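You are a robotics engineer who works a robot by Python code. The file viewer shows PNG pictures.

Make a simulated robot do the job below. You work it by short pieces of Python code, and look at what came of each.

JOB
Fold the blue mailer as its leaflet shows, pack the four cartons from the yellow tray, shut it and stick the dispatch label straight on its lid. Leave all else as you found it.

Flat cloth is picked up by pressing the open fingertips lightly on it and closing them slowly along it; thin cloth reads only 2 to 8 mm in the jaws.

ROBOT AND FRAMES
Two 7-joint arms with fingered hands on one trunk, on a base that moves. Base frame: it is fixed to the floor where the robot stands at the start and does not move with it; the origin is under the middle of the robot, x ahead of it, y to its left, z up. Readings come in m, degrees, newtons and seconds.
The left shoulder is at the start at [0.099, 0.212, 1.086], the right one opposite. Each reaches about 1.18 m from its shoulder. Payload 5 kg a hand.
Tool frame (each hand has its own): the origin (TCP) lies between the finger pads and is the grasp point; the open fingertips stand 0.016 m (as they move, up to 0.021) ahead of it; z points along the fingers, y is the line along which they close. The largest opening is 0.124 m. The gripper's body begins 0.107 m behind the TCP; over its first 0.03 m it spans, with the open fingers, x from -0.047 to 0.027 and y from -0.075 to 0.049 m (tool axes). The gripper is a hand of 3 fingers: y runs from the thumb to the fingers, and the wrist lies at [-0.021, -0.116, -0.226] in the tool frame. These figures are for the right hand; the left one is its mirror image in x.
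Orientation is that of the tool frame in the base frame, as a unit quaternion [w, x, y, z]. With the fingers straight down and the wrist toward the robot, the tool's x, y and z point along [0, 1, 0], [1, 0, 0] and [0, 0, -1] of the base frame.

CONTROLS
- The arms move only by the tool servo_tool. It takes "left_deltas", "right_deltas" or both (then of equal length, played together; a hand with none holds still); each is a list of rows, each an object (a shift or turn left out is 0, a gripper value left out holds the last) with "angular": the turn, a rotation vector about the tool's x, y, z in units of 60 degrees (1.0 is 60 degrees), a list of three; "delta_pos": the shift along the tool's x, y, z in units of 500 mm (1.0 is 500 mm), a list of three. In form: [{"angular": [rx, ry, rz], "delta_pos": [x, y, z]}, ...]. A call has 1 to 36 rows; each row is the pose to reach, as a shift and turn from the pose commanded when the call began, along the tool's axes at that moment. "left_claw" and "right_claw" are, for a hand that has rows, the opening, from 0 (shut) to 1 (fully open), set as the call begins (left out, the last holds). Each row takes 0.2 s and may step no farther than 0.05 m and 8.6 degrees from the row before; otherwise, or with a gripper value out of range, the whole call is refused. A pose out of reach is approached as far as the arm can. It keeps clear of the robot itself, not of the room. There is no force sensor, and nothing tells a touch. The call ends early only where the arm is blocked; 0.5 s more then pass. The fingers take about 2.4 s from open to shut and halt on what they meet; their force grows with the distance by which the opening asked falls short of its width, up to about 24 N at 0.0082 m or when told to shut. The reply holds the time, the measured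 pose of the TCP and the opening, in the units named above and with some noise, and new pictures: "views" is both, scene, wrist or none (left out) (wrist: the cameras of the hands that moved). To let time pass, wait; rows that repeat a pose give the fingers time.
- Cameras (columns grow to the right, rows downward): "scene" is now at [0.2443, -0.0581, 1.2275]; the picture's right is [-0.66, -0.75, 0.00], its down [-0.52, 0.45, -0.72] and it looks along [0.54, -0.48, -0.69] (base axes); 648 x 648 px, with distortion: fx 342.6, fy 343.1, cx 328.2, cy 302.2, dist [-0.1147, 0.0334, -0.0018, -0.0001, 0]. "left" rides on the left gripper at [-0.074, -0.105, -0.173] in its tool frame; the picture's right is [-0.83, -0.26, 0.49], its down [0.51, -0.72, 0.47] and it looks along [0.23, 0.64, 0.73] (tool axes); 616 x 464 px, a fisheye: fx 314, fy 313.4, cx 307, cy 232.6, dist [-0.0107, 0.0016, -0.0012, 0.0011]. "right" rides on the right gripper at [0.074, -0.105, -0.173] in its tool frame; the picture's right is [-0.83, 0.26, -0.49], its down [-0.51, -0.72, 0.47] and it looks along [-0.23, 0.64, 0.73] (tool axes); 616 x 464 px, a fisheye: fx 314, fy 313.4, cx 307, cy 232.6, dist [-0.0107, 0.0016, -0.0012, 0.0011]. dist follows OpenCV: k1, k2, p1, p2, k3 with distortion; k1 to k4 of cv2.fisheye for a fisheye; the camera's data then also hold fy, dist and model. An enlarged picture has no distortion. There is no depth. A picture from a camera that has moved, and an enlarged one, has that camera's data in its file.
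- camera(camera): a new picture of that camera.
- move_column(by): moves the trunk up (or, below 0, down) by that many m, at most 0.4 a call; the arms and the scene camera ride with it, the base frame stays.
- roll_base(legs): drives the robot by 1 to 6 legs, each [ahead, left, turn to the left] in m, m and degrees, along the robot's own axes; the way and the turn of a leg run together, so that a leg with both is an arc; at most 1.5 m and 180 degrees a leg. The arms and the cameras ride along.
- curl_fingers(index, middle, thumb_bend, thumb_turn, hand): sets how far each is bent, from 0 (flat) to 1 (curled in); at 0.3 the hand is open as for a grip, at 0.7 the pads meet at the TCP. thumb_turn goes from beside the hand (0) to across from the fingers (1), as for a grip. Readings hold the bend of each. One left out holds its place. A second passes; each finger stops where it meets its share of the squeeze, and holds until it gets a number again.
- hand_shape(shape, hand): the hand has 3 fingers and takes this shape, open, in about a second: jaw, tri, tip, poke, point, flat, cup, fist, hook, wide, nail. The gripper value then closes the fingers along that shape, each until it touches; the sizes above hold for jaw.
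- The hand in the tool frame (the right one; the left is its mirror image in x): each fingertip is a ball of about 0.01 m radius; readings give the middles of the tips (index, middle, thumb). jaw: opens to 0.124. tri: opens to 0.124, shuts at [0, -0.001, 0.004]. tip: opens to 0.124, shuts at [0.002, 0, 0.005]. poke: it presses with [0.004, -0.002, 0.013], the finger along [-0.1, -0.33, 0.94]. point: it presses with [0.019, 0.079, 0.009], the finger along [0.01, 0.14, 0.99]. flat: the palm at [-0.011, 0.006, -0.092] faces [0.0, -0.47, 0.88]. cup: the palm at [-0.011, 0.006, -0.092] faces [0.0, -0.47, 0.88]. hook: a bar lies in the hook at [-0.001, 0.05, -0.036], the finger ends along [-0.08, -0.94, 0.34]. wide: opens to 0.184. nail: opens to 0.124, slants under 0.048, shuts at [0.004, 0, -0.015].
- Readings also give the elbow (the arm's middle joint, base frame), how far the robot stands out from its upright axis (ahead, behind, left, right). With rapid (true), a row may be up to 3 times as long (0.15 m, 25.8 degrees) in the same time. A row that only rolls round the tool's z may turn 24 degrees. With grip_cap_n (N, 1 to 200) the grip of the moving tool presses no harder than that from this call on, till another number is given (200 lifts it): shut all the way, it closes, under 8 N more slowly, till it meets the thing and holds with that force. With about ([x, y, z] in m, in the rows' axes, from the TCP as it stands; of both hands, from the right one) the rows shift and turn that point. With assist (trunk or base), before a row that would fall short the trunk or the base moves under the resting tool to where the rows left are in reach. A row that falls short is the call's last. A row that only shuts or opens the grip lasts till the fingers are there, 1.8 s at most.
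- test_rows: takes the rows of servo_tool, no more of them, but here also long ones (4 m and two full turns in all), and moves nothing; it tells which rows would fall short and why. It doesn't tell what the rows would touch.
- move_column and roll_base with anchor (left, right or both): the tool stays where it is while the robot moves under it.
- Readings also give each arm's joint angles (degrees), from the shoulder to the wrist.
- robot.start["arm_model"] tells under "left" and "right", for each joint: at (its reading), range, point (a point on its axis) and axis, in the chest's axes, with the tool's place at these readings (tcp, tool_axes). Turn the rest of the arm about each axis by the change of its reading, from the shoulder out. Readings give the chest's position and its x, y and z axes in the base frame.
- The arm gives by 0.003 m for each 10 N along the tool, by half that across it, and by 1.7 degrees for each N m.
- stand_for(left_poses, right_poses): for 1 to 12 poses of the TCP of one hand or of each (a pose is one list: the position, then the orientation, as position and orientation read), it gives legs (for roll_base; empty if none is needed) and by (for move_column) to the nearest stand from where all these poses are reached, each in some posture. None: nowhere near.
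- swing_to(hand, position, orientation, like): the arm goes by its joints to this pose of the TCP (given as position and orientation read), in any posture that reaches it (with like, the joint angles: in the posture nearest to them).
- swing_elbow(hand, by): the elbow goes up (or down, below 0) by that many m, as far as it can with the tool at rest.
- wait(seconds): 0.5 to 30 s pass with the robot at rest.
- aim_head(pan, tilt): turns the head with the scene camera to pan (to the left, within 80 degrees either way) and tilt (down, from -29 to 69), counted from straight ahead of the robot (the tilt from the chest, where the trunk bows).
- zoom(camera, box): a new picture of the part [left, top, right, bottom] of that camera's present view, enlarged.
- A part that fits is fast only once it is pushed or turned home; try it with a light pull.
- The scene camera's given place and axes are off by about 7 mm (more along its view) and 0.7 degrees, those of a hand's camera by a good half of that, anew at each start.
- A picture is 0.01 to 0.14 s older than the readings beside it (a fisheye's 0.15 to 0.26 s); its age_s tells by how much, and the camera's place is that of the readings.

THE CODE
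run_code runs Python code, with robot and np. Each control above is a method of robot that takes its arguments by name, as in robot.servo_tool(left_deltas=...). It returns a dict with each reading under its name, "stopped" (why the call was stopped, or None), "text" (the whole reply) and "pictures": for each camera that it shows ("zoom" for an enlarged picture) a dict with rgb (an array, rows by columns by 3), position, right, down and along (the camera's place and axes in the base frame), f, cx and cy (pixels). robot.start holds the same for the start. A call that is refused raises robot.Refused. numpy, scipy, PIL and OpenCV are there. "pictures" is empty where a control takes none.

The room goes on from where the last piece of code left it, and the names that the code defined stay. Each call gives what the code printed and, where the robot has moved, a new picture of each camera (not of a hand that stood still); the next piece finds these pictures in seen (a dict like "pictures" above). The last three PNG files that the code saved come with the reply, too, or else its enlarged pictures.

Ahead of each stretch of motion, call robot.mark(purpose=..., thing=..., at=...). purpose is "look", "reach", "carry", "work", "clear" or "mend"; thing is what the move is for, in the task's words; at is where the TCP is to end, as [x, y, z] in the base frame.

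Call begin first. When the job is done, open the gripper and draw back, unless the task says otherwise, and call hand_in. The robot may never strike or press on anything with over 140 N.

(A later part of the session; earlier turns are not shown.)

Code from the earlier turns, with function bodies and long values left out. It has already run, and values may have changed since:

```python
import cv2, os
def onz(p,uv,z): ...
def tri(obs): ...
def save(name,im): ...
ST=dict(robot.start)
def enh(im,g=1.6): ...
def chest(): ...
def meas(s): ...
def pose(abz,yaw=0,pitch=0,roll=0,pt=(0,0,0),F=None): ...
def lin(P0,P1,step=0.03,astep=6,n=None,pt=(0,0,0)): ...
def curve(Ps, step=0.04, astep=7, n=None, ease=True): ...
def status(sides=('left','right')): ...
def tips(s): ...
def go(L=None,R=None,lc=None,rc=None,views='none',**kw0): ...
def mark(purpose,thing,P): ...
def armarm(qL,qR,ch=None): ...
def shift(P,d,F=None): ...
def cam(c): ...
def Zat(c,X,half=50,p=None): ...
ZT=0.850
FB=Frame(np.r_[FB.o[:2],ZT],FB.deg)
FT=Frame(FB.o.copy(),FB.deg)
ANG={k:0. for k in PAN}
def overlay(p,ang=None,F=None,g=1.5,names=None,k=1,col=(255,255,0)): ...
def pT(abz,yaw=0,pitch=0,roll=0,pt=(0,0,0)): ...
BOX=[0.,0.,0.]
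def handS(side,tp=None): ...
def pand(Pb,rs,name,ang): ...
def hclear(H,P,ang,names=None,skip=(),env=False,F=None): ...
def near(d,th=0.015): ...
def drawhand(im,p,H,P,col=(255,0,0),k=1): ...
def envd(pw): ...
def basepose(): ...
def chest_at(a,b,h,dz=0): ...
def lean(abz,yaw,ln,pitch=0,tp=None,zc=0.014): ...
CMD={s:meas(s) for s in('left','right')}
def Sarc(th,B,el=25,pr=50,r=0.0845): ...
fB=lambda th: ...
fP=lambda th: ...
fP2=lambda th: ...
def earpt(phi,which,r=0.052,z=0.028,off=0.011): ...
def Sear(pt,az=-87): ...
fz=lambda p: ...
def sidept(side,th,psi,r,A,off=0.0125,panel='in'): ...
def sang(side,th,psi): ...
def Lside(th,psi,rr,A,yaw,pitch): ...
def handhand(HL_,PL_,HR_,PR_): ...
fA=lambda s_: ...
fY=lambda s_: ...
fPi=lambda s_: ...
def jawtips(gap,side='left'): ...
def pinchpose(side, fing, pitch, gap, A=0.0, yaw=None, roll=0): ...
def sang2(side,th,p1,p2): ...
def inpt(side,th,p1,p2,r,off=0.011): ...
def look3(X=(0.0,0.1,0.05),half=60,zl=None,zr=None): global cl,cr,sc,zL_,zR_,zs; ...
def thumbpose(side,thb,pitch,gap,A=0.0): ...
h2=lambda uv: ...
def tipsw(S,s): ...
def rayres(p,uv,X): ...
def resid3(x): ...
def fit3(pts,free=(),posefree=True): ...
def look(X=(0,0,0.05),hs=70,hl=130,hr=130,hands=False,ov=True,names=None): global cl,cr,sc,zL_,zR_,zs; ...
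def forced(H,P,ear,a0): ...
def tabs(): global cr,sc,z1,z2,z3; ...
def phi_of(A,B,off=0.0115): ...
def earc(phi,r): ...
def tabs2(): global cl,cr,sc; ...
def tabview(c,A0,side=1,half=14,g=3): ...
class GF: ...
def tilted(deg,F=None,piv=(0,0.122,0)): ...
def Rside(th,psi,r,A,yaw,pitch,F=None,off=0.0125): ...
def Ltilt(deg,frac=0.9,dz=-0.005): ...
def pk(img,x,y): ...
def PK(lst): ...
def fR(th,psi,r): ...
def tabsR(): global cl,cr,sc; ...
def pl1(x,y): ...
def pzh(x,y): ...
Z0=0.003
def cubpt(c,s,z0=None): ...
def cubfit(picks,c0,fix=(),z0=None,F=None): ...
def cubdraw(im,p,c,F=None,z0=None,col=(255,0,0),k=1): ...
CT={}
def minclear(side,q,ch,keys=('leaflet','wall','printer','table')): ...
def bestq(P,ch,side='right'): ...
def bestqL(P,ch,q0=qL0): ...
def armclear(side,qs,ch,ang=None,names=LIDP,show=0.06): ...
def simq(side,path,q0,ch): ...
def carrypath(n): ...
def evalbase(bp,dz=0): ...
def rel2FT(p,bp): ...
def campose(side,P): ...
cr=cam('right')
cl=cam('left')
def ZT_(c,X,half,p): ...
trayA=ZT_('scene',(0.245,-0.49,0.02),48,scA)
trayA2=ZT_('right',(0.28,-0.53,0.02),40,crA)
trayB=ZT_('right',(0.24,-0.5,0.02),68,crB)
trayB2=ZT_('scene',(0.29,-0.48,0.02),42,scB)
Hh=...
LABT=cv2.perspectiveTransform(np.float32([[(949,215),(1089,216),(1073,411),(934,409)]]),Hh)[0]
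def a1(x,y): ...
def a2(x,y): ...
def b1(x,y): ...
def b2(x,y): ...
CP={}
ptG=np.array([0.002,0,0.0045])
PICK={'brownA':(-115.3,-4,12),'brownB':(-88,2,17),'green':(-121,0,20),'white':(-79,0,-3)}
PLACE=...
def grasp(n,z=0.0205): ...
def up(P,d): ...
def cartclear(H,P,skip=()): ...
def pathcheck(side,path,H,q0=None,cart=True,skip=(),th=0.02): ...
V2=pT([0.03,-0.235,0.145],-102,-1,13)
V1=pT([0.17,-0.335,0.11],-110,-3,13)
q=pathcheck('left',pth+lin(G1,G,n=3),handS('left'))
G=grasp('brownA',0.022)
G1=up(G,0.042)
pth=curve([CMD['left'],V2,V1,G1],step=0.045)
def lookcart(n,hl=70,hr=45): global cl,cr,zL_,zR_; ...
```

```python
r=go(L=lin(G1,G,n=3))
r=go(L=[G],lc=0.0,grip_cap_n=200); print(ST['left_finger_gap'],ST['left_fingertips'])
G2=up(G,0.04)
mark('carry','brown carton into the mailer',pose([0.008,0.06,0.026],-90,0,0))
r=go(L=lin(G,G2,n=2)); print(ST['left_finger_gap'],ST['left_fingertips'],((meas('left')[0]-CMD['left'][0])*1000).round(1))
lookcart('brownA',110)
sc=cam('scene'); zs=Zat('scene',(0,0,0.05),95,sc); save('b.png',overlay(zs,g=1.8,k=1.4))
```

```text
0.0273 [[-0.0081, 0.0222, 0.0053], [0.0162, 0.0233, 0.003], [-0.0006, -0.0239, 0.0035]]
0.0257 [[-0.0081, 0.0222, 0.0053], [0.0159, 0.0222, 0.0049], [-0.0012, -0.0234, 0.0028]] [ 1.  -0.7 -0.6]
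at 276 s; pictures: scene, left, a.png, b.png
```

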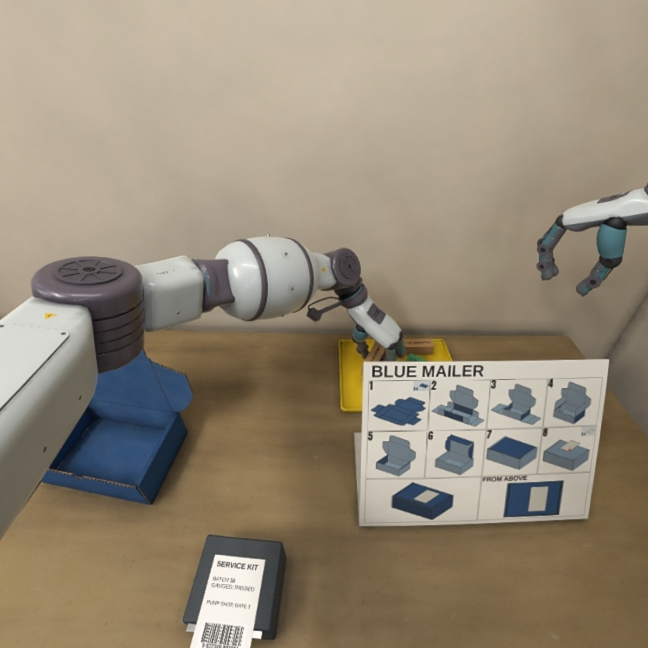

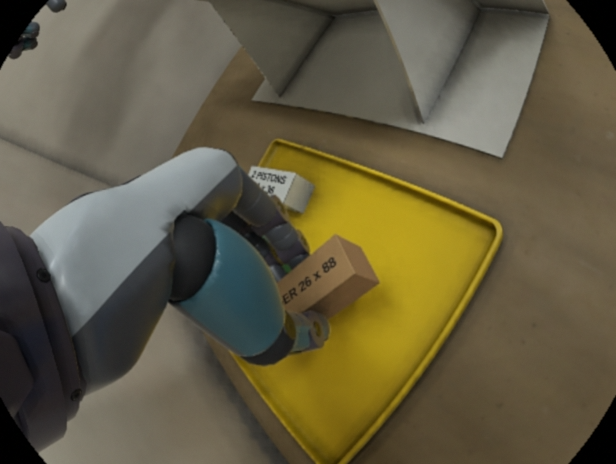

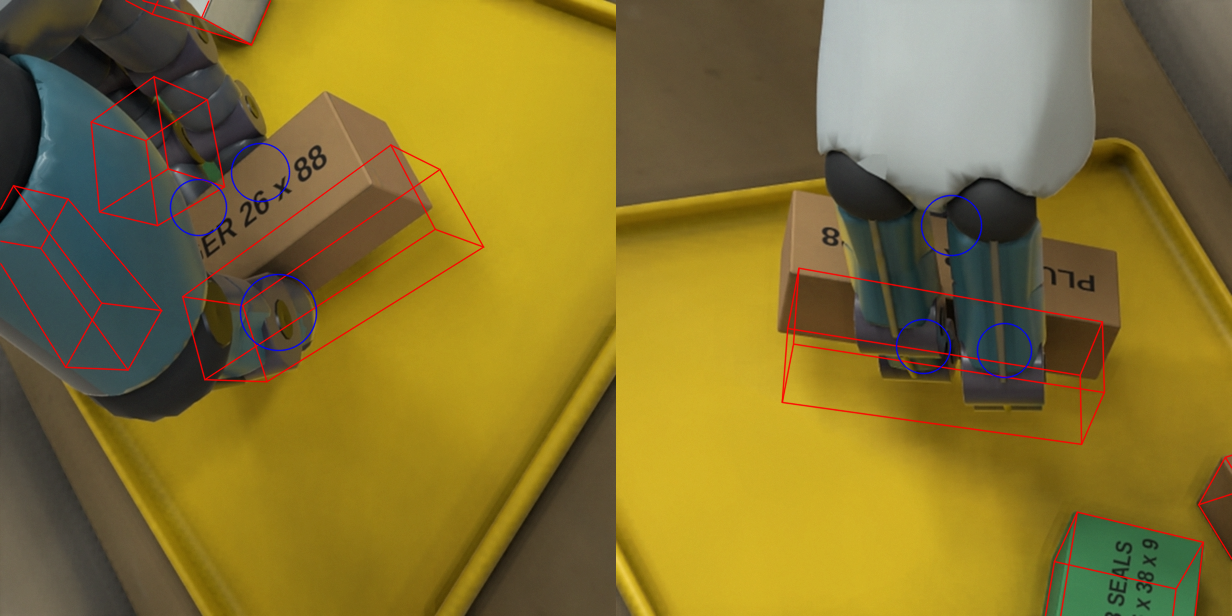

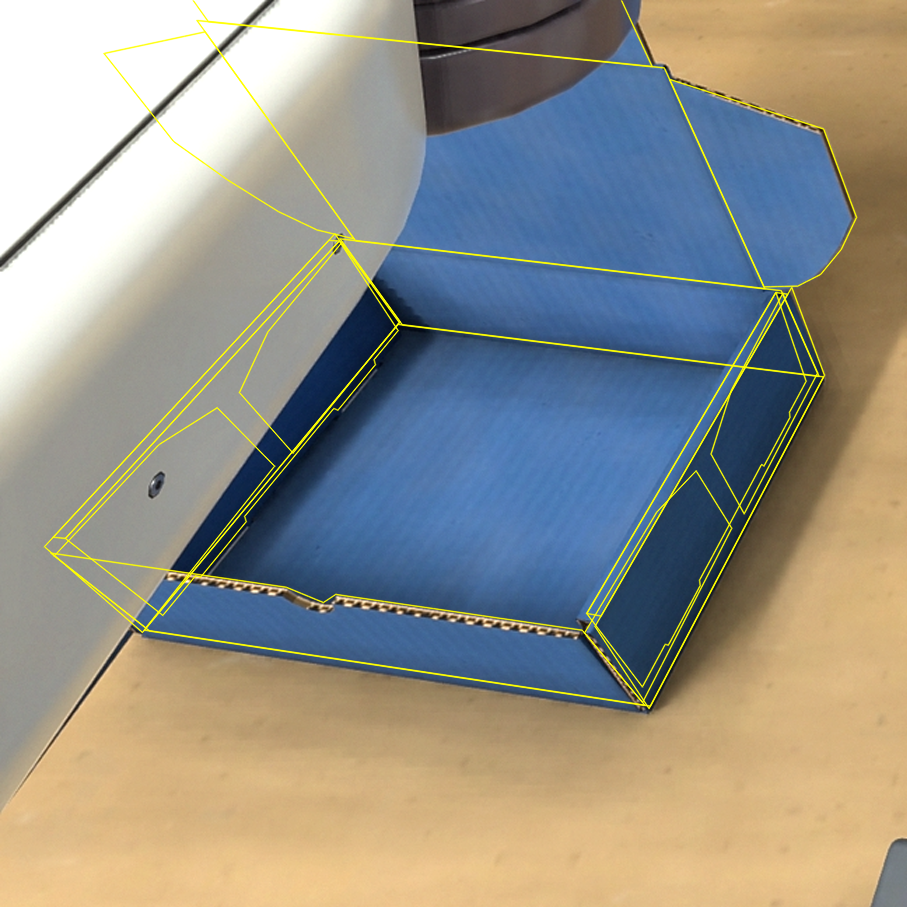

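```python
def placeP(n,z=0.022): return pose([*PLACE[n][0],z],*PLACE[n][1],pt=ptG)
def withcarton(H,n,G):
    ct=CT[n]; pts=[]
    for sx in np.linspace(-1,1,7):
        for sy in(-1,1):
            for sz in(0.06,0.94): pts.append((FT.w(cubpt(ct,(sx*0.96,sy*0.9,sz)))-G[0])@G[1])
    return (H[0]+['carton']*len(pts),np.r_[H[1],pts],np.r_[H[2],np.full(len(pts),0.002)])
HC=withcarton(handS('left'),'brownA',G); Pp=placeP('brownA')
V1=pT([0.16,-0.325,0.115],-110,-3,13); V2=pT([-0.02,-0.17,0.135],-100,-2,14); V2b=pose([-0.02,-0.08,0.13],-91,-3,14); V3=pose([-0.003,0.05,0.118],-90,-5,13); Pa=shift(Pp,(-0.002,0,0.04))
pth=curve([CMD['left'],V1,V2,V2b,V3,Pa],step=0.045)
q=pathcheck('left',pth+lin(Pa,Pp,n=3),HC,skip=('brownA',))
print(near(hclear(handS('left',jawtips(0.04,'left')),Pp,ANG),0.015))
```

```text
23 rows ik 0.0 qend [ 109.   74. -120.   94.  -52.   53.   72.] |q6|min 35.0 
  hand {'base': (-0.0002, 'carton', 22), 'feL': (0.0121, 'thb1', 22), 'beL': (0.0145, 'thb1', 22), 'outL': (0.0122, 'thb1', 22), 'spL': (0.0063, 'thb1', 22), 'inL': (0.0063, 'thb1', 22), 'table': (0.0028, 'carton', 22)} 
  arm {'lid': (0.037, 'flange', 22), 'tuck': (0.038, 'flange', 20), 'duL': (0.036, 'flange', 22)}
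{'base': (0.0044, 'idxT'), 'feL': (0.0082, 'thb1'), 'beL': (0.0093, 'thb2'), 'outL': (0.0089, 'thb1'), 'spL': (0.0031, 'thb1'), 'inL': (0.0031, 'thb1')}
at 276 s; pictures: none, as the robot has not moved
```

```python
r=go(L=pth)
status(['left'])
def lookbox(X=(0,0.03,0.03),hl=150,hs=80):
    global cl,sc,zL_,zs
    cl=cam('left'); sc=cam('scene'); zL_=Zat('left',X,hl,cl); zs=Zat('scene',X,hs,sc)
    save('a.png',np.hstack([overlay(zL_,g=1.7,names=['base','front','back','spL','spR']),overlay(zs,g=1.7,names=['base','front','back','spL','spR'])[16:632]]))
lookbox()
```

```text
left tcp [0.0045 0.0596 0.0654] ypr [-90.1  -5.1  12.1] err mm [ 1.4 -0.  -0.6] deg 0.2 gap 0.0251 jaw [0.62, 0.62, 0.61, 1.0]
    tips [[-0.0081, 0.0222, 0.0053], [0.0159, 0.0222, 0.0049], [0.0007, -0.0242, 0.0031]] -> [[-0.0024, 0.0381, 0.0566], [0.021, 0.0376, 0.062], [0.0058, 0.084, 0.0647]]
    q [113.3, 75.4, -119.9, 96.0, -53.7, 56.1, 75.2] elbow [-0.43  0.18  0.48]
at 281 s; pictures: scene, left, a.png
```

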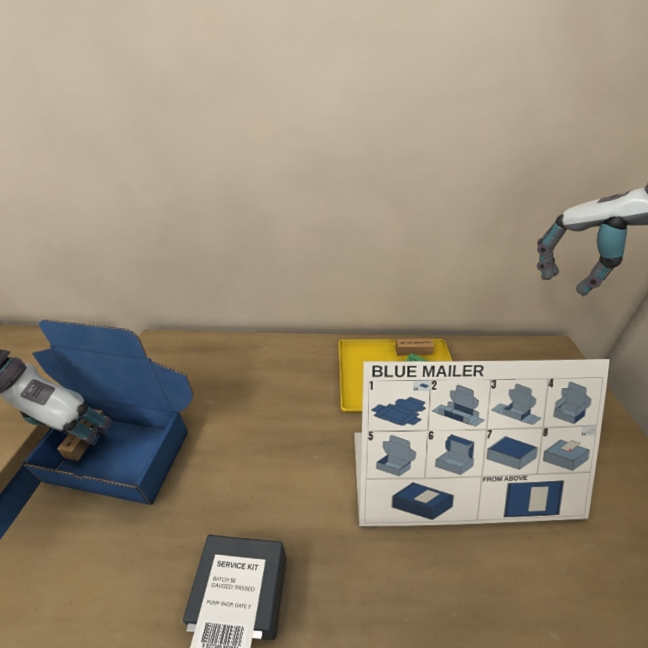

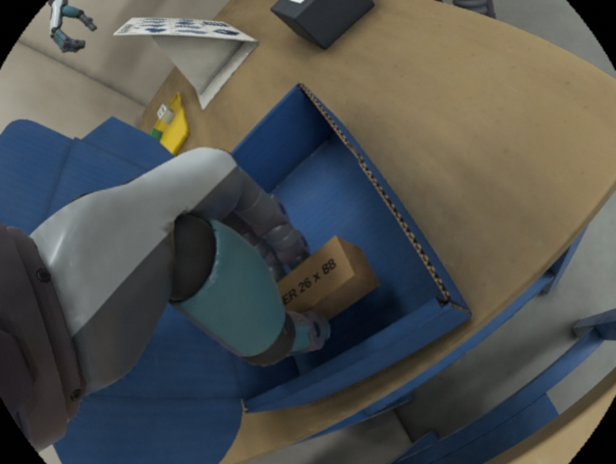

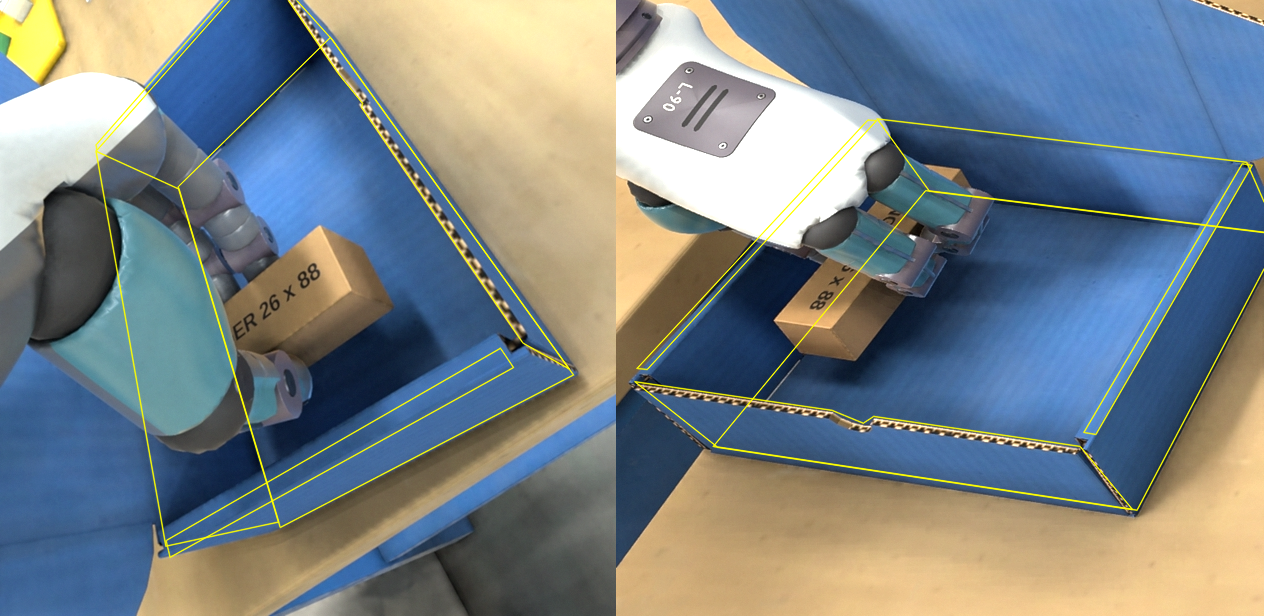

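```python
def hopen(g): return handS('left',jawtips(g,'left'))
G=grasp('brownB',0.0215); G1=up(G,0.042)
Pu=shift(Pp,(-0.008,-0.006,0.085))
V2b=pose([-0.03,-0.07,0.125],-91,-2,14); V2=pT([-0.0,-0.19,0.13],-96,0,15); V1=pT([0.20,-0.38,0.11],-91,1,16)
pth=curve([Pp,shift(Pp,(-0.001,0,0.04)),Pu,V2b,V2,V1,G1],step=0.045)
q=pathcheck('left',pth[:4],hopen(0.04),q0=ST['left_joint angles'],skip=('brownA',))
q=pathcheck('left',pth[4:]+lin(G1,G,n=3),hopen(0.114),q0=q[-1],skip=('brownA',)); print([FB.l(P[0]).round(3).tolist() for P in pth[:6]])
r=go(L=lin(CMD['left'],Pp,n=3)); print((FB.R.T@(meas('left')[0]-CMD['left'][0])*1000).round(1))
mark('clear','brown carton',Pu)
r=go(L=[Pp],lc=0.04/0.124); print(ST['left_finger_gap'])
lookbox()
```

```text
4 rows ik 0.0002 qend [ 118.   80. -119.  104.  -57.   59.   82.] |q6|min 55.0 
  hand {'feL': (0.0146, 'thb2', 0), 'beL': (0.0133, 'thb2', 0), 'outL': (0.0144, 'thb2', 0), 'spL': (0.0086, 'thb2', 0), 'inL': (0.0086, 'thb2', 0)} 
  arm {'lid': (0.037, 'flange', 0), 'tuck': (0.038, 'flange', 0), 'duL': (0.037, 'flange', 0)}
24 rows ik 0.0 qend [  95.   -5. -103.   44.  -64.   36.  115.] |q6|min 26.0 
  hand {'table': (0.008, 'thbT', 23), 'brownB': (0.0044, 'thb2', 23)} 
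  arm {'tuck': (0.041, 'flange', 5), 'leaflet': (0.043, 'back', 11)}
[[0.005, 0.06, 0.054], [0.002, 0.058, 0.087], [-0.004, 0.052, 0.112], [-0.015, 0.029, 0.118], [-0.028, -0.013, 0.122], [-0.032, -0.058, 0.125]]
[ 0.9 -0.6 -0.9]
0.0391
at 284 s; pictures: scene, left, a.png
```

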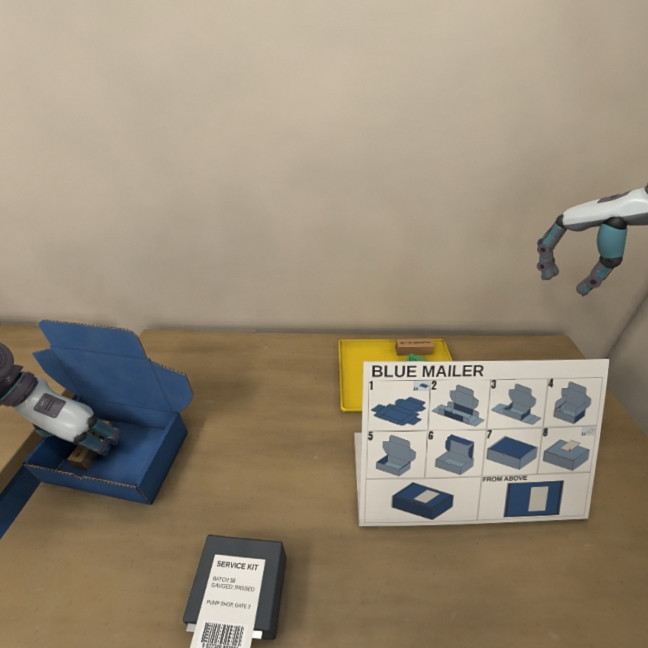

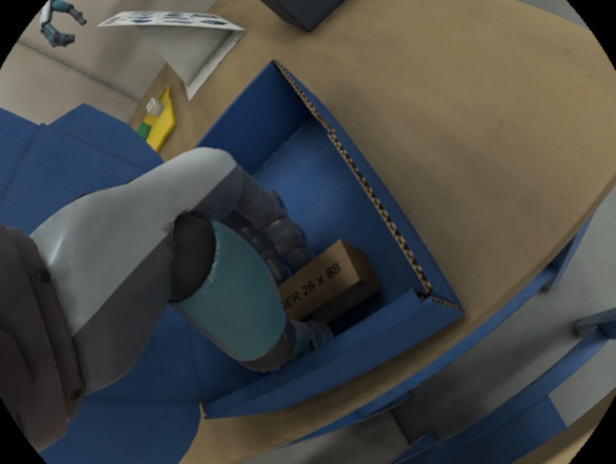

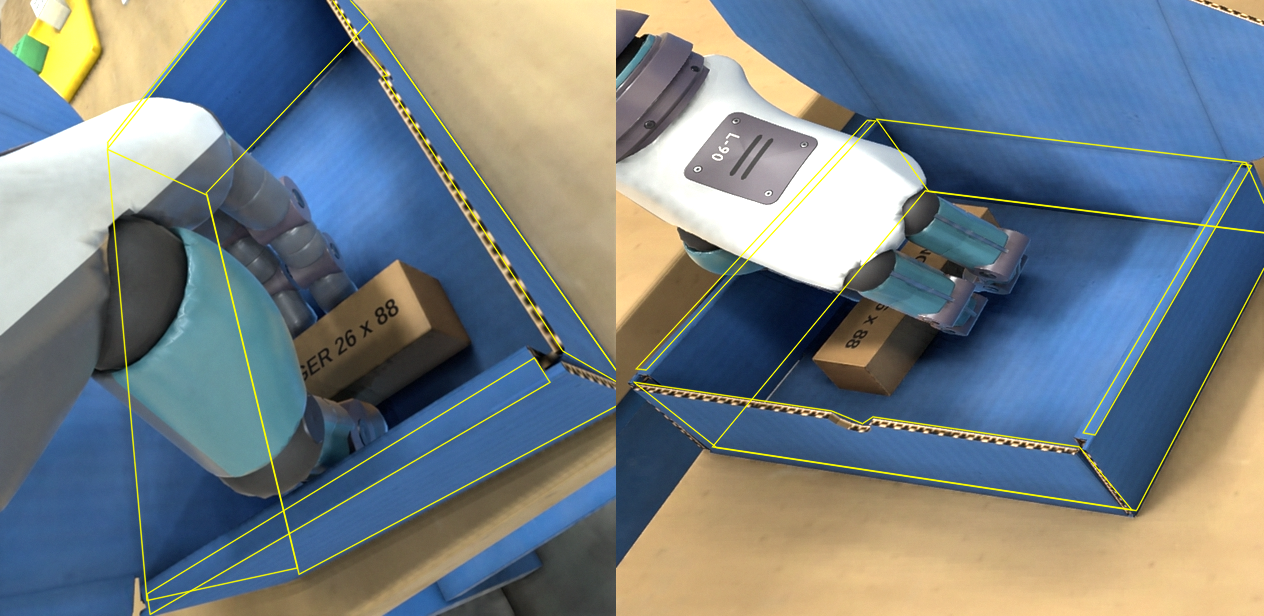

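```python
CTplaced={}
r=go(L=pth[:3])
mark('reach','second brown carton in the yellow tray',G)
r=go(L=pth[3:],lc=0.120/0.124)
del CT['brownA']
lookcart('brownB',120); print(FT.l(meas('left')[0]),(meas('left')[0]-CMD['left'][0]).round(4),ST['left_finger_gap'],ST['left_joint angles'])
```

```text
[ 0.3078 -0.5263  0.0647] [-0.     -0.0025 -0.0016] 0.1155 [98.2, -3.3, -103.6, 49.2, -65.3, 36.6, 120.1]
at 290 s; pictures: scene, left, a.png
```

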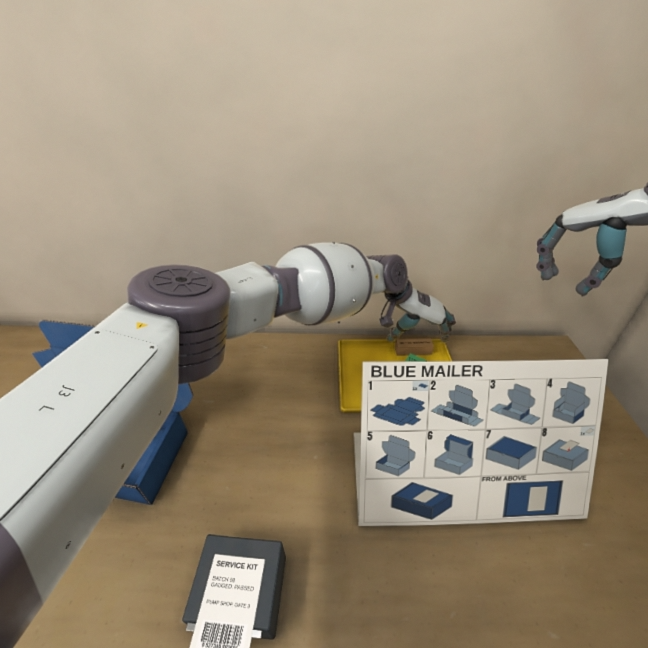

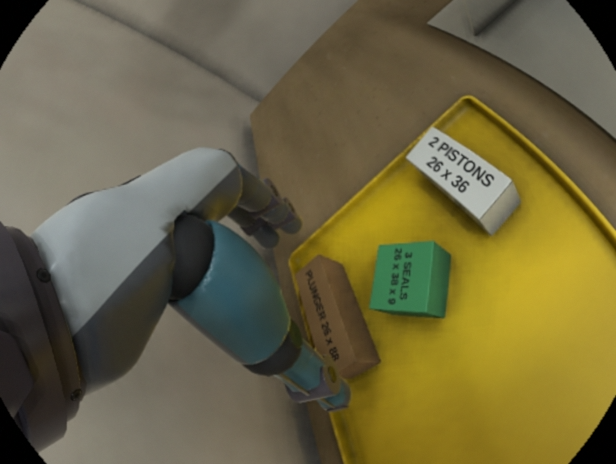

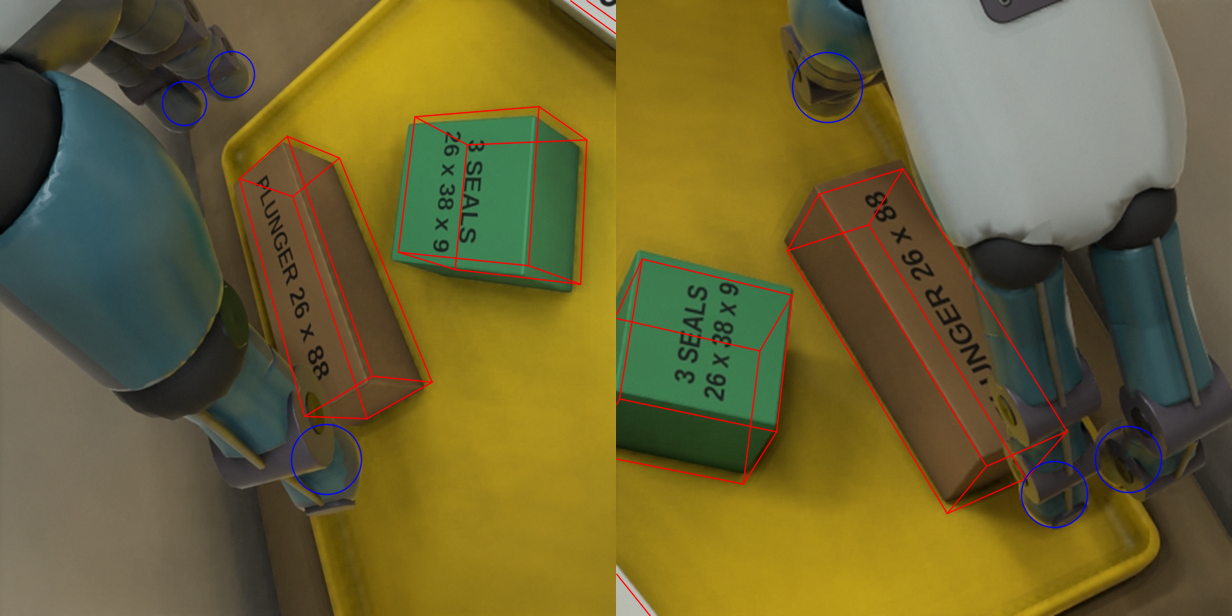

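```python
for n in CT: CT[n][:2]+=[0.001,0.003]
G=grasp('brownB',0.022); Gc=shift(G,(0,0.0015,0),FT)
r=go(L=lin(CMD['left'],Gc,n=3)); print(FT.l(meas('left')[0]),FT.l(G[0]))
r=go(L=[Gc],lc=0.0); print(ST['left_finger_gap'],ST['left_fingertips'])
G2=up(Gc,0.04)
mark('carry','second brown carton into the mailer',placeP('brownB'))
r=go(L=lin(Gc,G2,n=2)); print(ST['left_finger_gap'],ST['left_fingertips'])
lookcart('brownB',120)
```

```text
[ 0.3151 -0.5201  0.0252] [ 0.3145 -0.5213  0.0257]
0.0971 [[-0.0078, 0.0587, 0.0058], [0.0144, 0.0591, 0.0042], [-0.0005, -0.0545, 0.0035]]
0.0943 [[-0.009, 0.0576, 0.005], [0.0158, 0.0581, 0.0046], [-0.0009, -0.0545, 0.0039]]
at 294 s; pictures: scene, left, a.png
```

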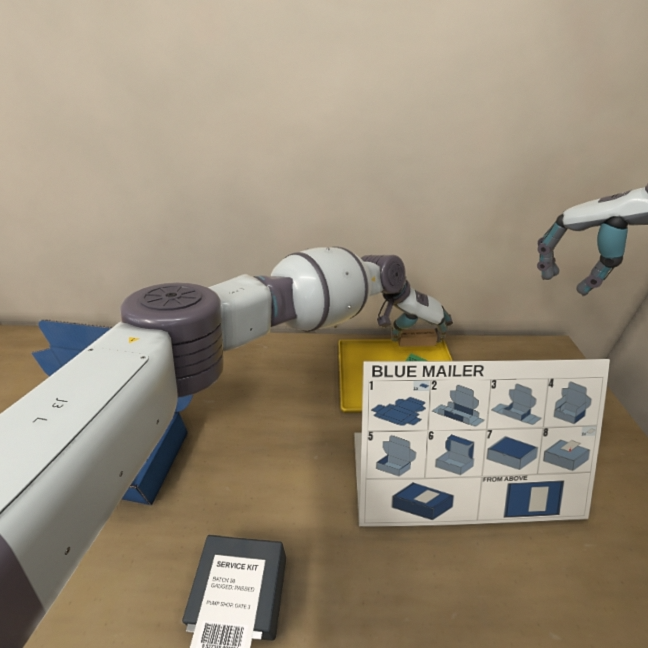

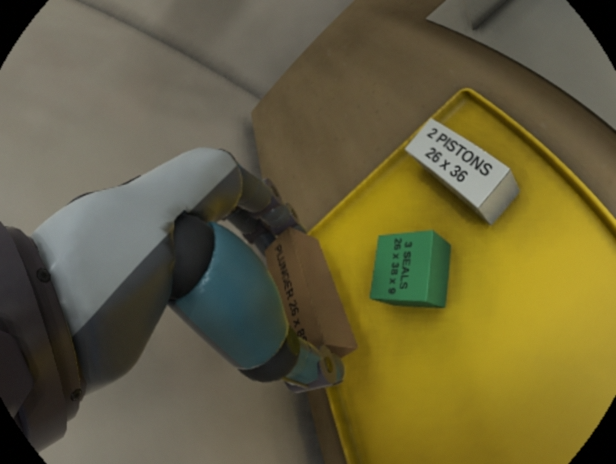

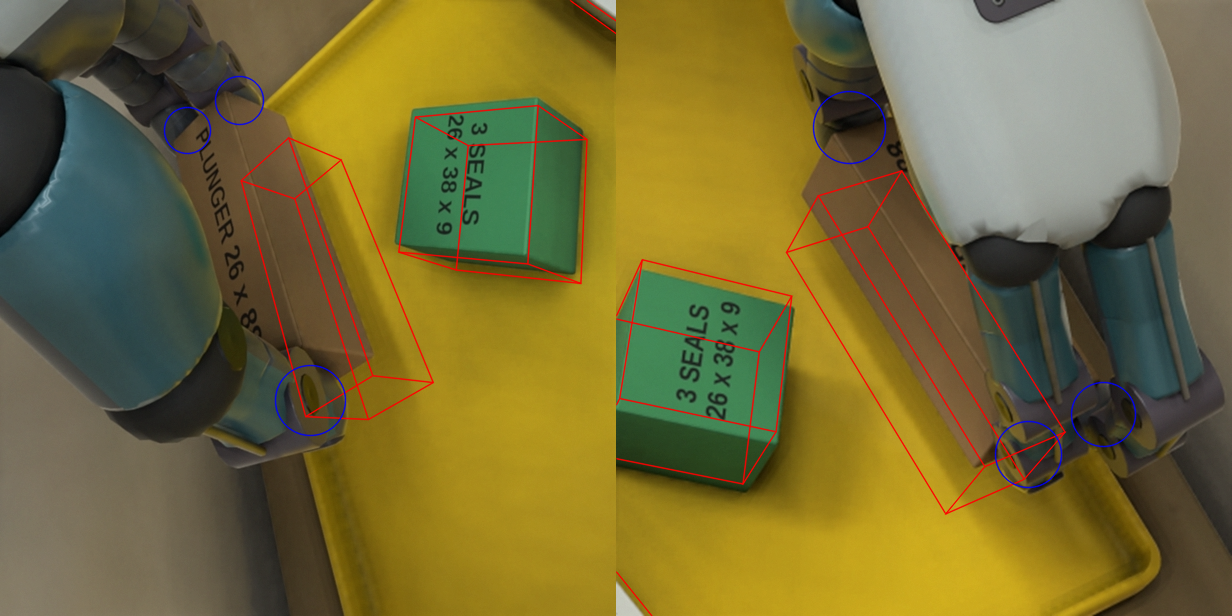

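```python
def toFT(a,b,yaw,dims): p=FT.l(FB.w([a,b,0])); return np.array([p[0],p[1],yaw+BOX[2],*dims])
CT['inA']=toFT(0.009,0.060,0,[0.097,0.031,0.033])
HC=withcarton(handS('left'),'brownB',G); PLACE['brownB']=((0.049,-0.028),(-90,2,19)); Pp=placeP('brownB')
V1=pT([0.20,-0.37,0.115],-91,2,17); V2=pT([0.0,-0.185,0.135],-96,2,18); V2b=pose([-0.012,-0.09,0.128],-91,2,18); V3=pose([0.018,-0.030,0.112],-90,2,19); Pa=shift(Pp,(-0.009,0,0.04))
pth=curve([CMD['left'],V1,V2,V2b,V3,Pa],step=0.045)
q=pathcheck('left',pth+lin(Pa,Pp,n=3),HC,skip=('brownB',))
print(near(hclear(hopen(0.104),Pp,ANG),0.015),near(cartclear(hopen(0.104),Pp),0.02))
```

```text
25 rows ik 0.0 qend [  95.   72. -105.   98.  -50.   46.   72.] |q6|min 34.0 
  hand {'base': (-0.0005, 'carton', 24), 'back': (0.0055, 'midT', 24), 'lid': (0.0146, 'midT', 21), 'tuck': (0.0195, 'wrist', 24), 'beR': (0.0064, 'mid1', 24), 'outR': (0.0107, 'mid1', 24), 'spR': (0.0052, 'mid1', 24), 'inR': (0.0047, 'mid1', 24), 'duR': (0.0195, 'mid2', 22), 'table': (0.0025, 'carton', 24), 'green': (0.0173, 'carton', 0), 'inA': (0.0052, 'thb2', 24)} 
  arm {'lid': (0.016, 'arm0.00', 24), 'tuck': (0.015, 'arm0.00', 24), 'duL': (0.019, 'arm0.00', 24), 'back': (0.036, 'back', 24), 'leaflet': (0.046, 'back', 8)}
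{'base': (0.0056, 'thbT'), 'back': (0.0056, 'midT'), 'beR': (0.0053, 'mid1'), 'outR': (0.0091, 'mid2'), 'spR': (0.0045, 'mid1'), 'inR': (0.0031, 'mid2')} {'inA': (-0.0015, 'thbT')}
at 294 s; pictures: none, as the robot has not moved
```

```python
r=go(L=pth)
del CT['brownB']
status(['left']); lookbox((0.03,-0.02,0.03),130,70)
im=np.ascontiguousarray(overlay(zL_,g=1.8,names=['base','front','back','spL','spR'])); cubdraw(im,zL_,CT['inA']); im2=np.ascontiguousarray(overlay(zs,g=1.8,names=['base','front','back','spL','spR'])); cubdraw(im2,zs,CT['inA']); save('a.png',np.hstack([im,im2[16:632]]))
```

```text
left tcp [ 0.0379 -0.0261  0.0649] ypr [-90.3   1.9  19.1] err mm [ 1.3  1.8 -0.7] deg 0.3 gap 0.0945 jaw [0.38, 0.38, 0.42, 0.99]
    tips [[-0.009, 0.0576, 0.005], [0.0149, 0.0595, 0.0048], [0.0002, -0.0543, 0.0043]] -> [[0.0308, -0.0838, 0.0591], [0.0533, -0.0856, 0.0672], [0.0398, 0.0281, 0.0591]]
    q [94.8, 74.4, -100.3, 100.8, -52.9, 49.1, 75.5] elbow [-0.42  0.17  0.44]
at 298 s; pictures: scene, left, a.png
```

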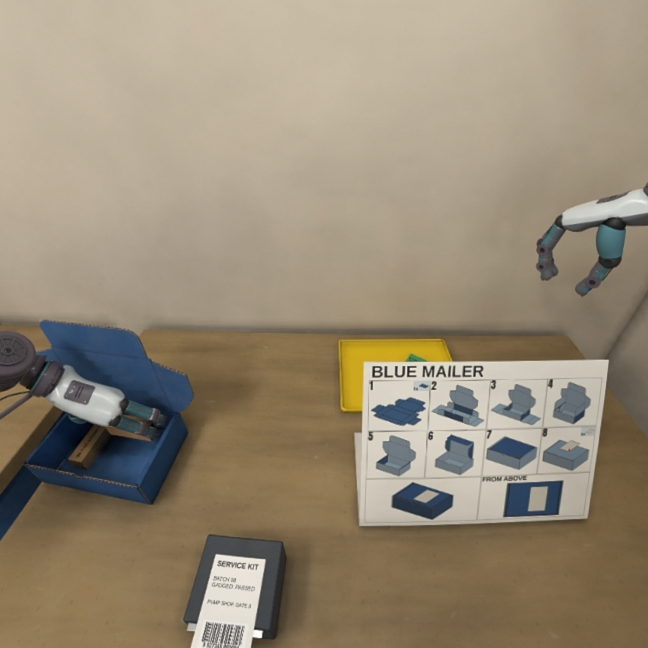

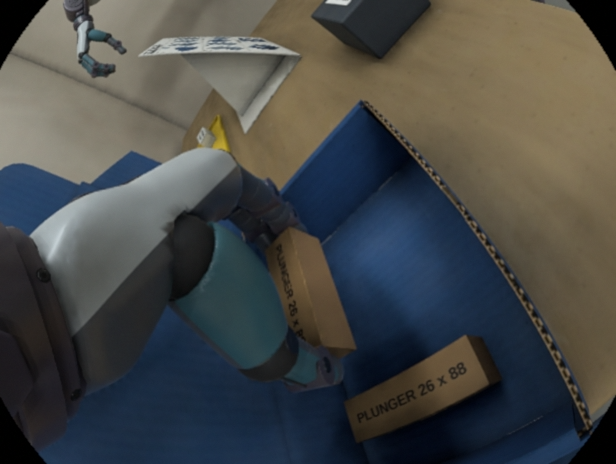

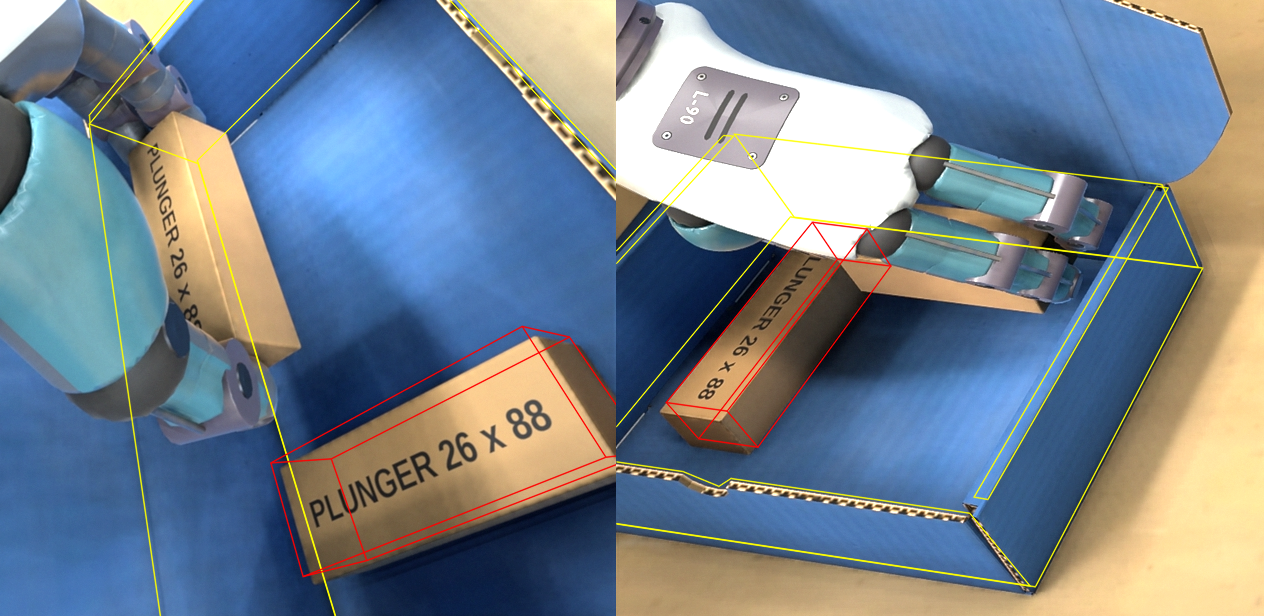

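```python
CT['inA']=toFT(0.006,0.062,0,[0.097,0.031,0.033])
Pp=shift(Pp,(-0.002,0,0))
r=go(L=lin(CMD['left'],Pp,n=3)); print((FB.R.T@(meas('left')[0]-CMD['left'][0])*1000).round(1))
Pu=shift(Pp,(-0.025,0,0.082))
mark('clear','second brown carton',Pu)
r=go(L=[Pp],lc=0.104/0.124); print(ST['left_finger_gap'])
CT['inB']=toFT(0.048,-0.027,90,[0.097,0.031,0.033])
G=grasp('green',0.0235); G1=up(G,0.042)
V2b=pose([-0.012,-0.085,0.125],-92,1,19); V2=pT([0.0,-0.195,0.13],-102,0,19); V1=pT([0.165,-0.38,0.11],-114,0,20)
pth=curve([Pp,shift(Pp,(-0.009,0,0.04)),Pu,V2b,V2,V1,G1],step=0.045)
q=pathcheck('left',pth[:3],hopen(0.104))
q=pathcheck('left',pth[3:]+lin(G1,G,n=3),hopen(0.07),q0=q[-1]); print([FB.l(P[0]).round(3).tolist() for P in pth[:6]])
```

```text
[ 0.5  0.2 -0.5]
0.1057
3 rows ik 0.0 qend [ 100.   79. -101.  106.  -54.   52.   80.] |q6|min 48.0 
  hand {'back': (0.0129, 'midT', 0), 'lid': (0.0179, 'mid2', 0), 'beR': (0.0063, 'mid2', 0), 'outR': (0.0098, 'mid2', 0), 'spR': (0.0038, 'mid2', 0), 'inR': (0.0038, 'mid2', 0), 'inA': (0.0054, 'thbT', 0), 'inB': (0.0068, 'thbT', 0)} 
  arm {'lid': (0.024, 'flange', 0), 'tuck': (0.022, 'arm0.00', 0), 'duL': (0.036, 'arm0.00', 0)}
21 rows ik 0.0 qend [ 91.  -0. -93.  50. -62.  55.  82.] |q6|min 38.0 
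  hand {'table': (0.0101, 'idxT', 20), 'green': (0.0122, 'thbT', 19), 'white': (0.0031, 'idx2', 20)} 
  arm {'tuck': (0.039, 'arm0.17', 10), 'leaflet': (0.036, 'back', 10)}
[[0.038, -0.028, 0.054], [0.029, -0.027, 0.086], [0.014, -0.031, 0.111], [-0.008, -0.064, 0.122], [-0.009, -0.098, 0.126], [-0.001, -0.134, 0.127]]
at 302 s; pictures: scene, left
```

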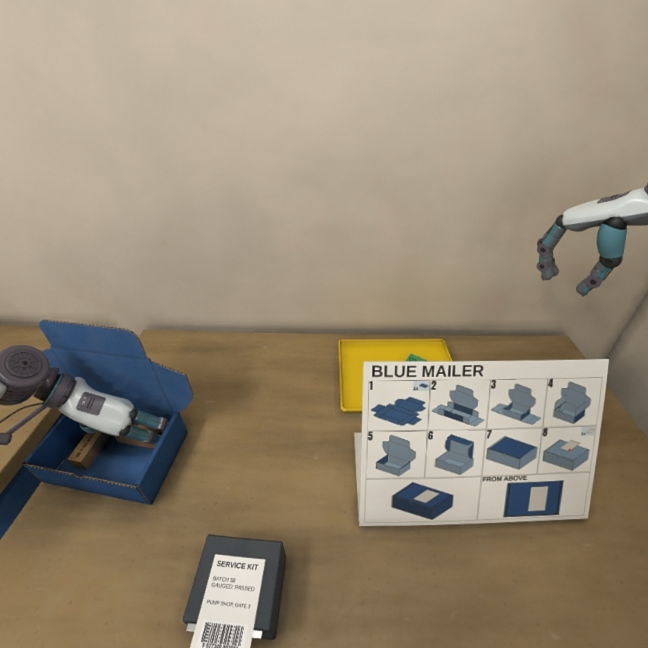

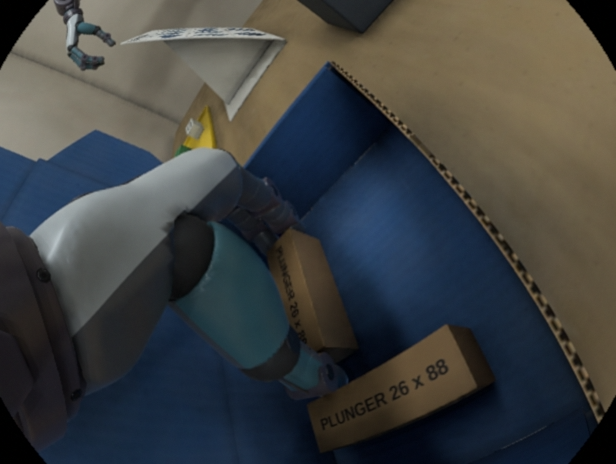

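```python
PICK['green']=(-121,0,18); G=shift(grasp('green',0.0235),(0.002,0.002,0),FT); G1=shift(G,(-0.003,0,0.042),FT)
pth=curve([Pp,shift(Pp,(-0.009,0,0.04)),Pu,V2b,V2,V1,G1],step=0.045)
q=pathcheck('left',pth[3:]+lin(G1,G,n=3),hopen(0.063),q0=q[0])
r=go(L=pth[:3])
mark('reach','green carton in the yellow tray',G)
r=go(L=pth[3:],lc=0.063/0.124)
lookcart('green',120); print(FT.l(meas('left')[0]),(meas('left')[0]-CMD['left'][0]).round(4),ST['left_finger_gap'],ST['left_joint angles'])
```

```text
21 rows ik 0.0 qend [ 91.  -2. -93.  47. -61.  58.  82.] |q6|min 38.0 
  hand {'table': (0.0104, 'idxT', 20), 'green': (0.006, 'midT', 20), 'white': (0.0076, 'idx1', 20)} 
  arm {'tuck': (0.039, 'arm0.17', 10), 'leaflet': (0.036, 'back', 10)}
[ 0.243  -0.5078  0.0683] [ 0.     -0.0022 -0.0009] 0.0635 [94.1, 0.2, -92.0, 52.1, -62.1, 58.6, 86.3]
at 307 s; pictures: scene, left, a.png
```

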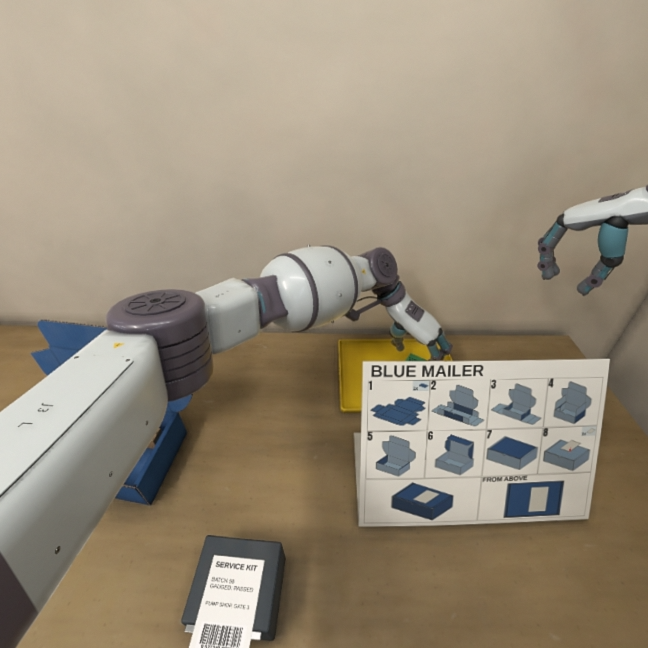

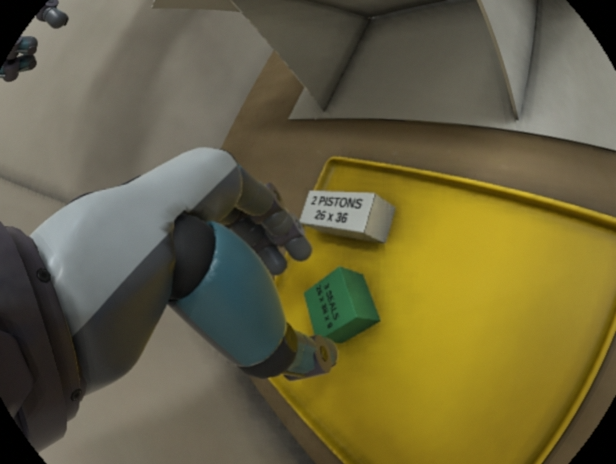

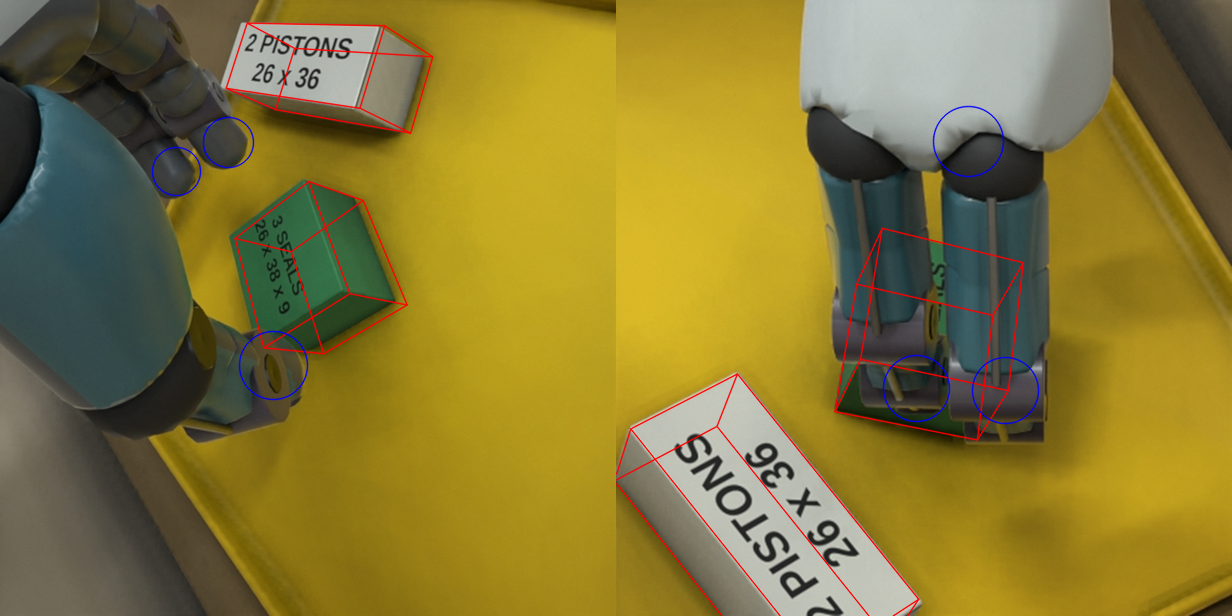

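```python
print(PICK,PLACE)
print({k:v for k,v in CT.items()})
print(status())
```

```text
{'brownA': (-115.3, -4, 12), 'brownB': (-88, 2, 17), 'green': (-121, 0, 18), 'white': (-79, 0, -3)} {'brownA': ((0.008, 0.06), (-90, -5, 12)), 'brownB': ((0.049, -0.028), (-90, 2, 19)), 'green': ((0.008, -0.022), (-90, 0, 20)), 'white': ((-0.035, -0.026), (-90, 1, -1))}
{'green': array([  0.2463,  -0.5093, -33.5707,   0.0421,   0.0451,   0.0335]), 'white': array([  0.1757,  -0.5516, -79.0776,   0.0797,   0.0319,   0.0328]), 'inA': array([-0.0084,  0.2046, -5.9769,  0.097 ,  0.031 ,  0.033 ]), 'inB': array([ 0.0241,  0.1117, 84.0231,  0.097 ,  0.031 ,  0.033 ])}
left tcp [ 0.3301 -0.6203  0.0683] ypr [-115.     0.2   17.6] err mm [ 0.7 -2.1 -0.9] deg 0.4 gap 0.0635 jaw [0.49, 0.5, 0.5, 1.0]
    tips [[-0.0092, 0.041, 0.0053], [0.0143, 0.0411, 0.0047], [-0.0006, -0.0417, 0.0042]] -> [[0.3063, -0.6544, 0.0606], [0.3264, -0.6639, 0.0683], [0.3484, -0.5828, 0.064]]
    q [94.1, 0.2, -92.0, 52.1, -62.1, 58.6, 86.3] elbow [-0.02 -0.24  0.37]
right tcp [ 0.235  -0.8342  0.3596] ypr [41.9  0.1 -0.1] err mm [ 2.2 -0.9  0. ] deg 0.0 gap 0.0415 wide [0.57, 0.57, 0.57, 1.0]
    tips [[0.009, 0.0295, 0.0037], [-0.0157, 0.0302, 0.0045], [-0.0002, -0.0306, 0.0033]] -> [[0.2509, -0.8078, 0.3559], [0.268, -0.8257, 0.3552], [0.2123, -0.8548, 0.3563]]
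    q [101.9, 83.0, -71.0, 107.4, 96.8, -66.4, -5.6] elbow [-0.2  -1.15  0.48]
None
at 307 s; pictures: none, as the robot has not moved
```

```python
print(ptG)
print('G',FT.l(G[0]),'G1',FT.l(G1[0]),'cmd',FT.l(CMD['left'][0]))
lookcart('green')
sc=cam('scene'); save('b.png',sc['rgb'])
```

```text
[0.002  0.     0.0045]
G [ 0.2455 -0.5056  0.0272] G1 [ 0.2425 -0.5056  0.0692] cmd [ 0.2425 -0.5056  0.0692]
at 307 s; pictures: a.png, b.png
```

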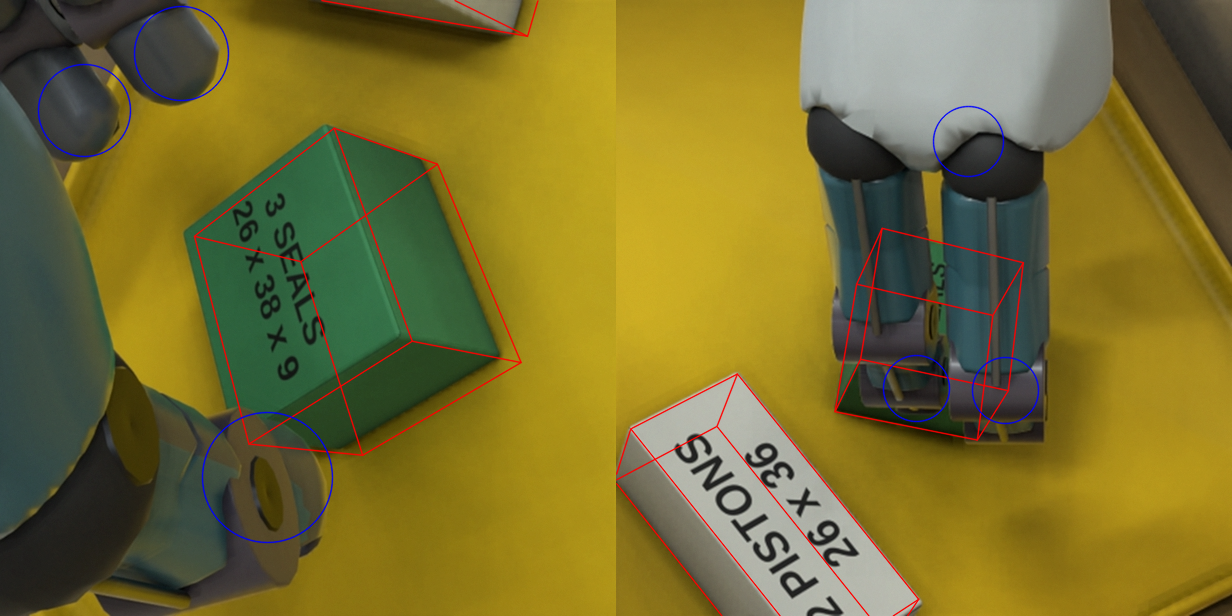

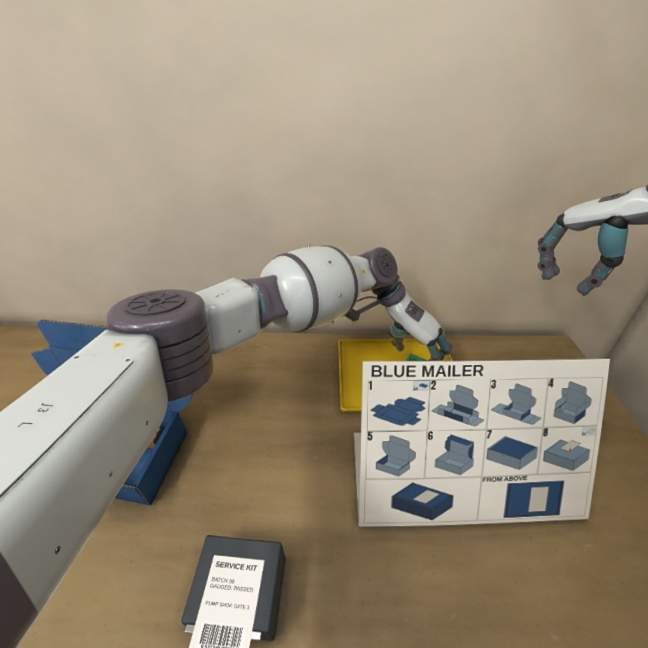

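```python
n='green'
mark('reach','green carton',G)
r=go(L=lin(CMD['left'],G,n=3))
r=go(L=[G],lc=0)
status(('left',))
lookcart('green')
```

```text
left tcp [ 0.3324 -0.6189  0.0265] ypr [-114.8    0.    17.9] err mm [ 0.  -1.1 -0.7] deg 0.2 gap 0.0404 jaw [0.59, 0.58, 0.57, 1.0]
    tips [[-0.0078, 0.0268, 0.0054], [0.0156, 0.0288, 0.004], [0.0005, -0.0321, 0.0035]] -> [[0.316, -0.6408, 0.019], [0.3349, -0.6518, 0.0275], [0.3473, -0.5904, 0.0233]]
    q [91.2, -1.4, -92.2, 47.7, -62.3, 57.9, 82.5] elbow [-0.02 -0.25  0.35]
at 310 s; pictures: scene, left, a.png
```

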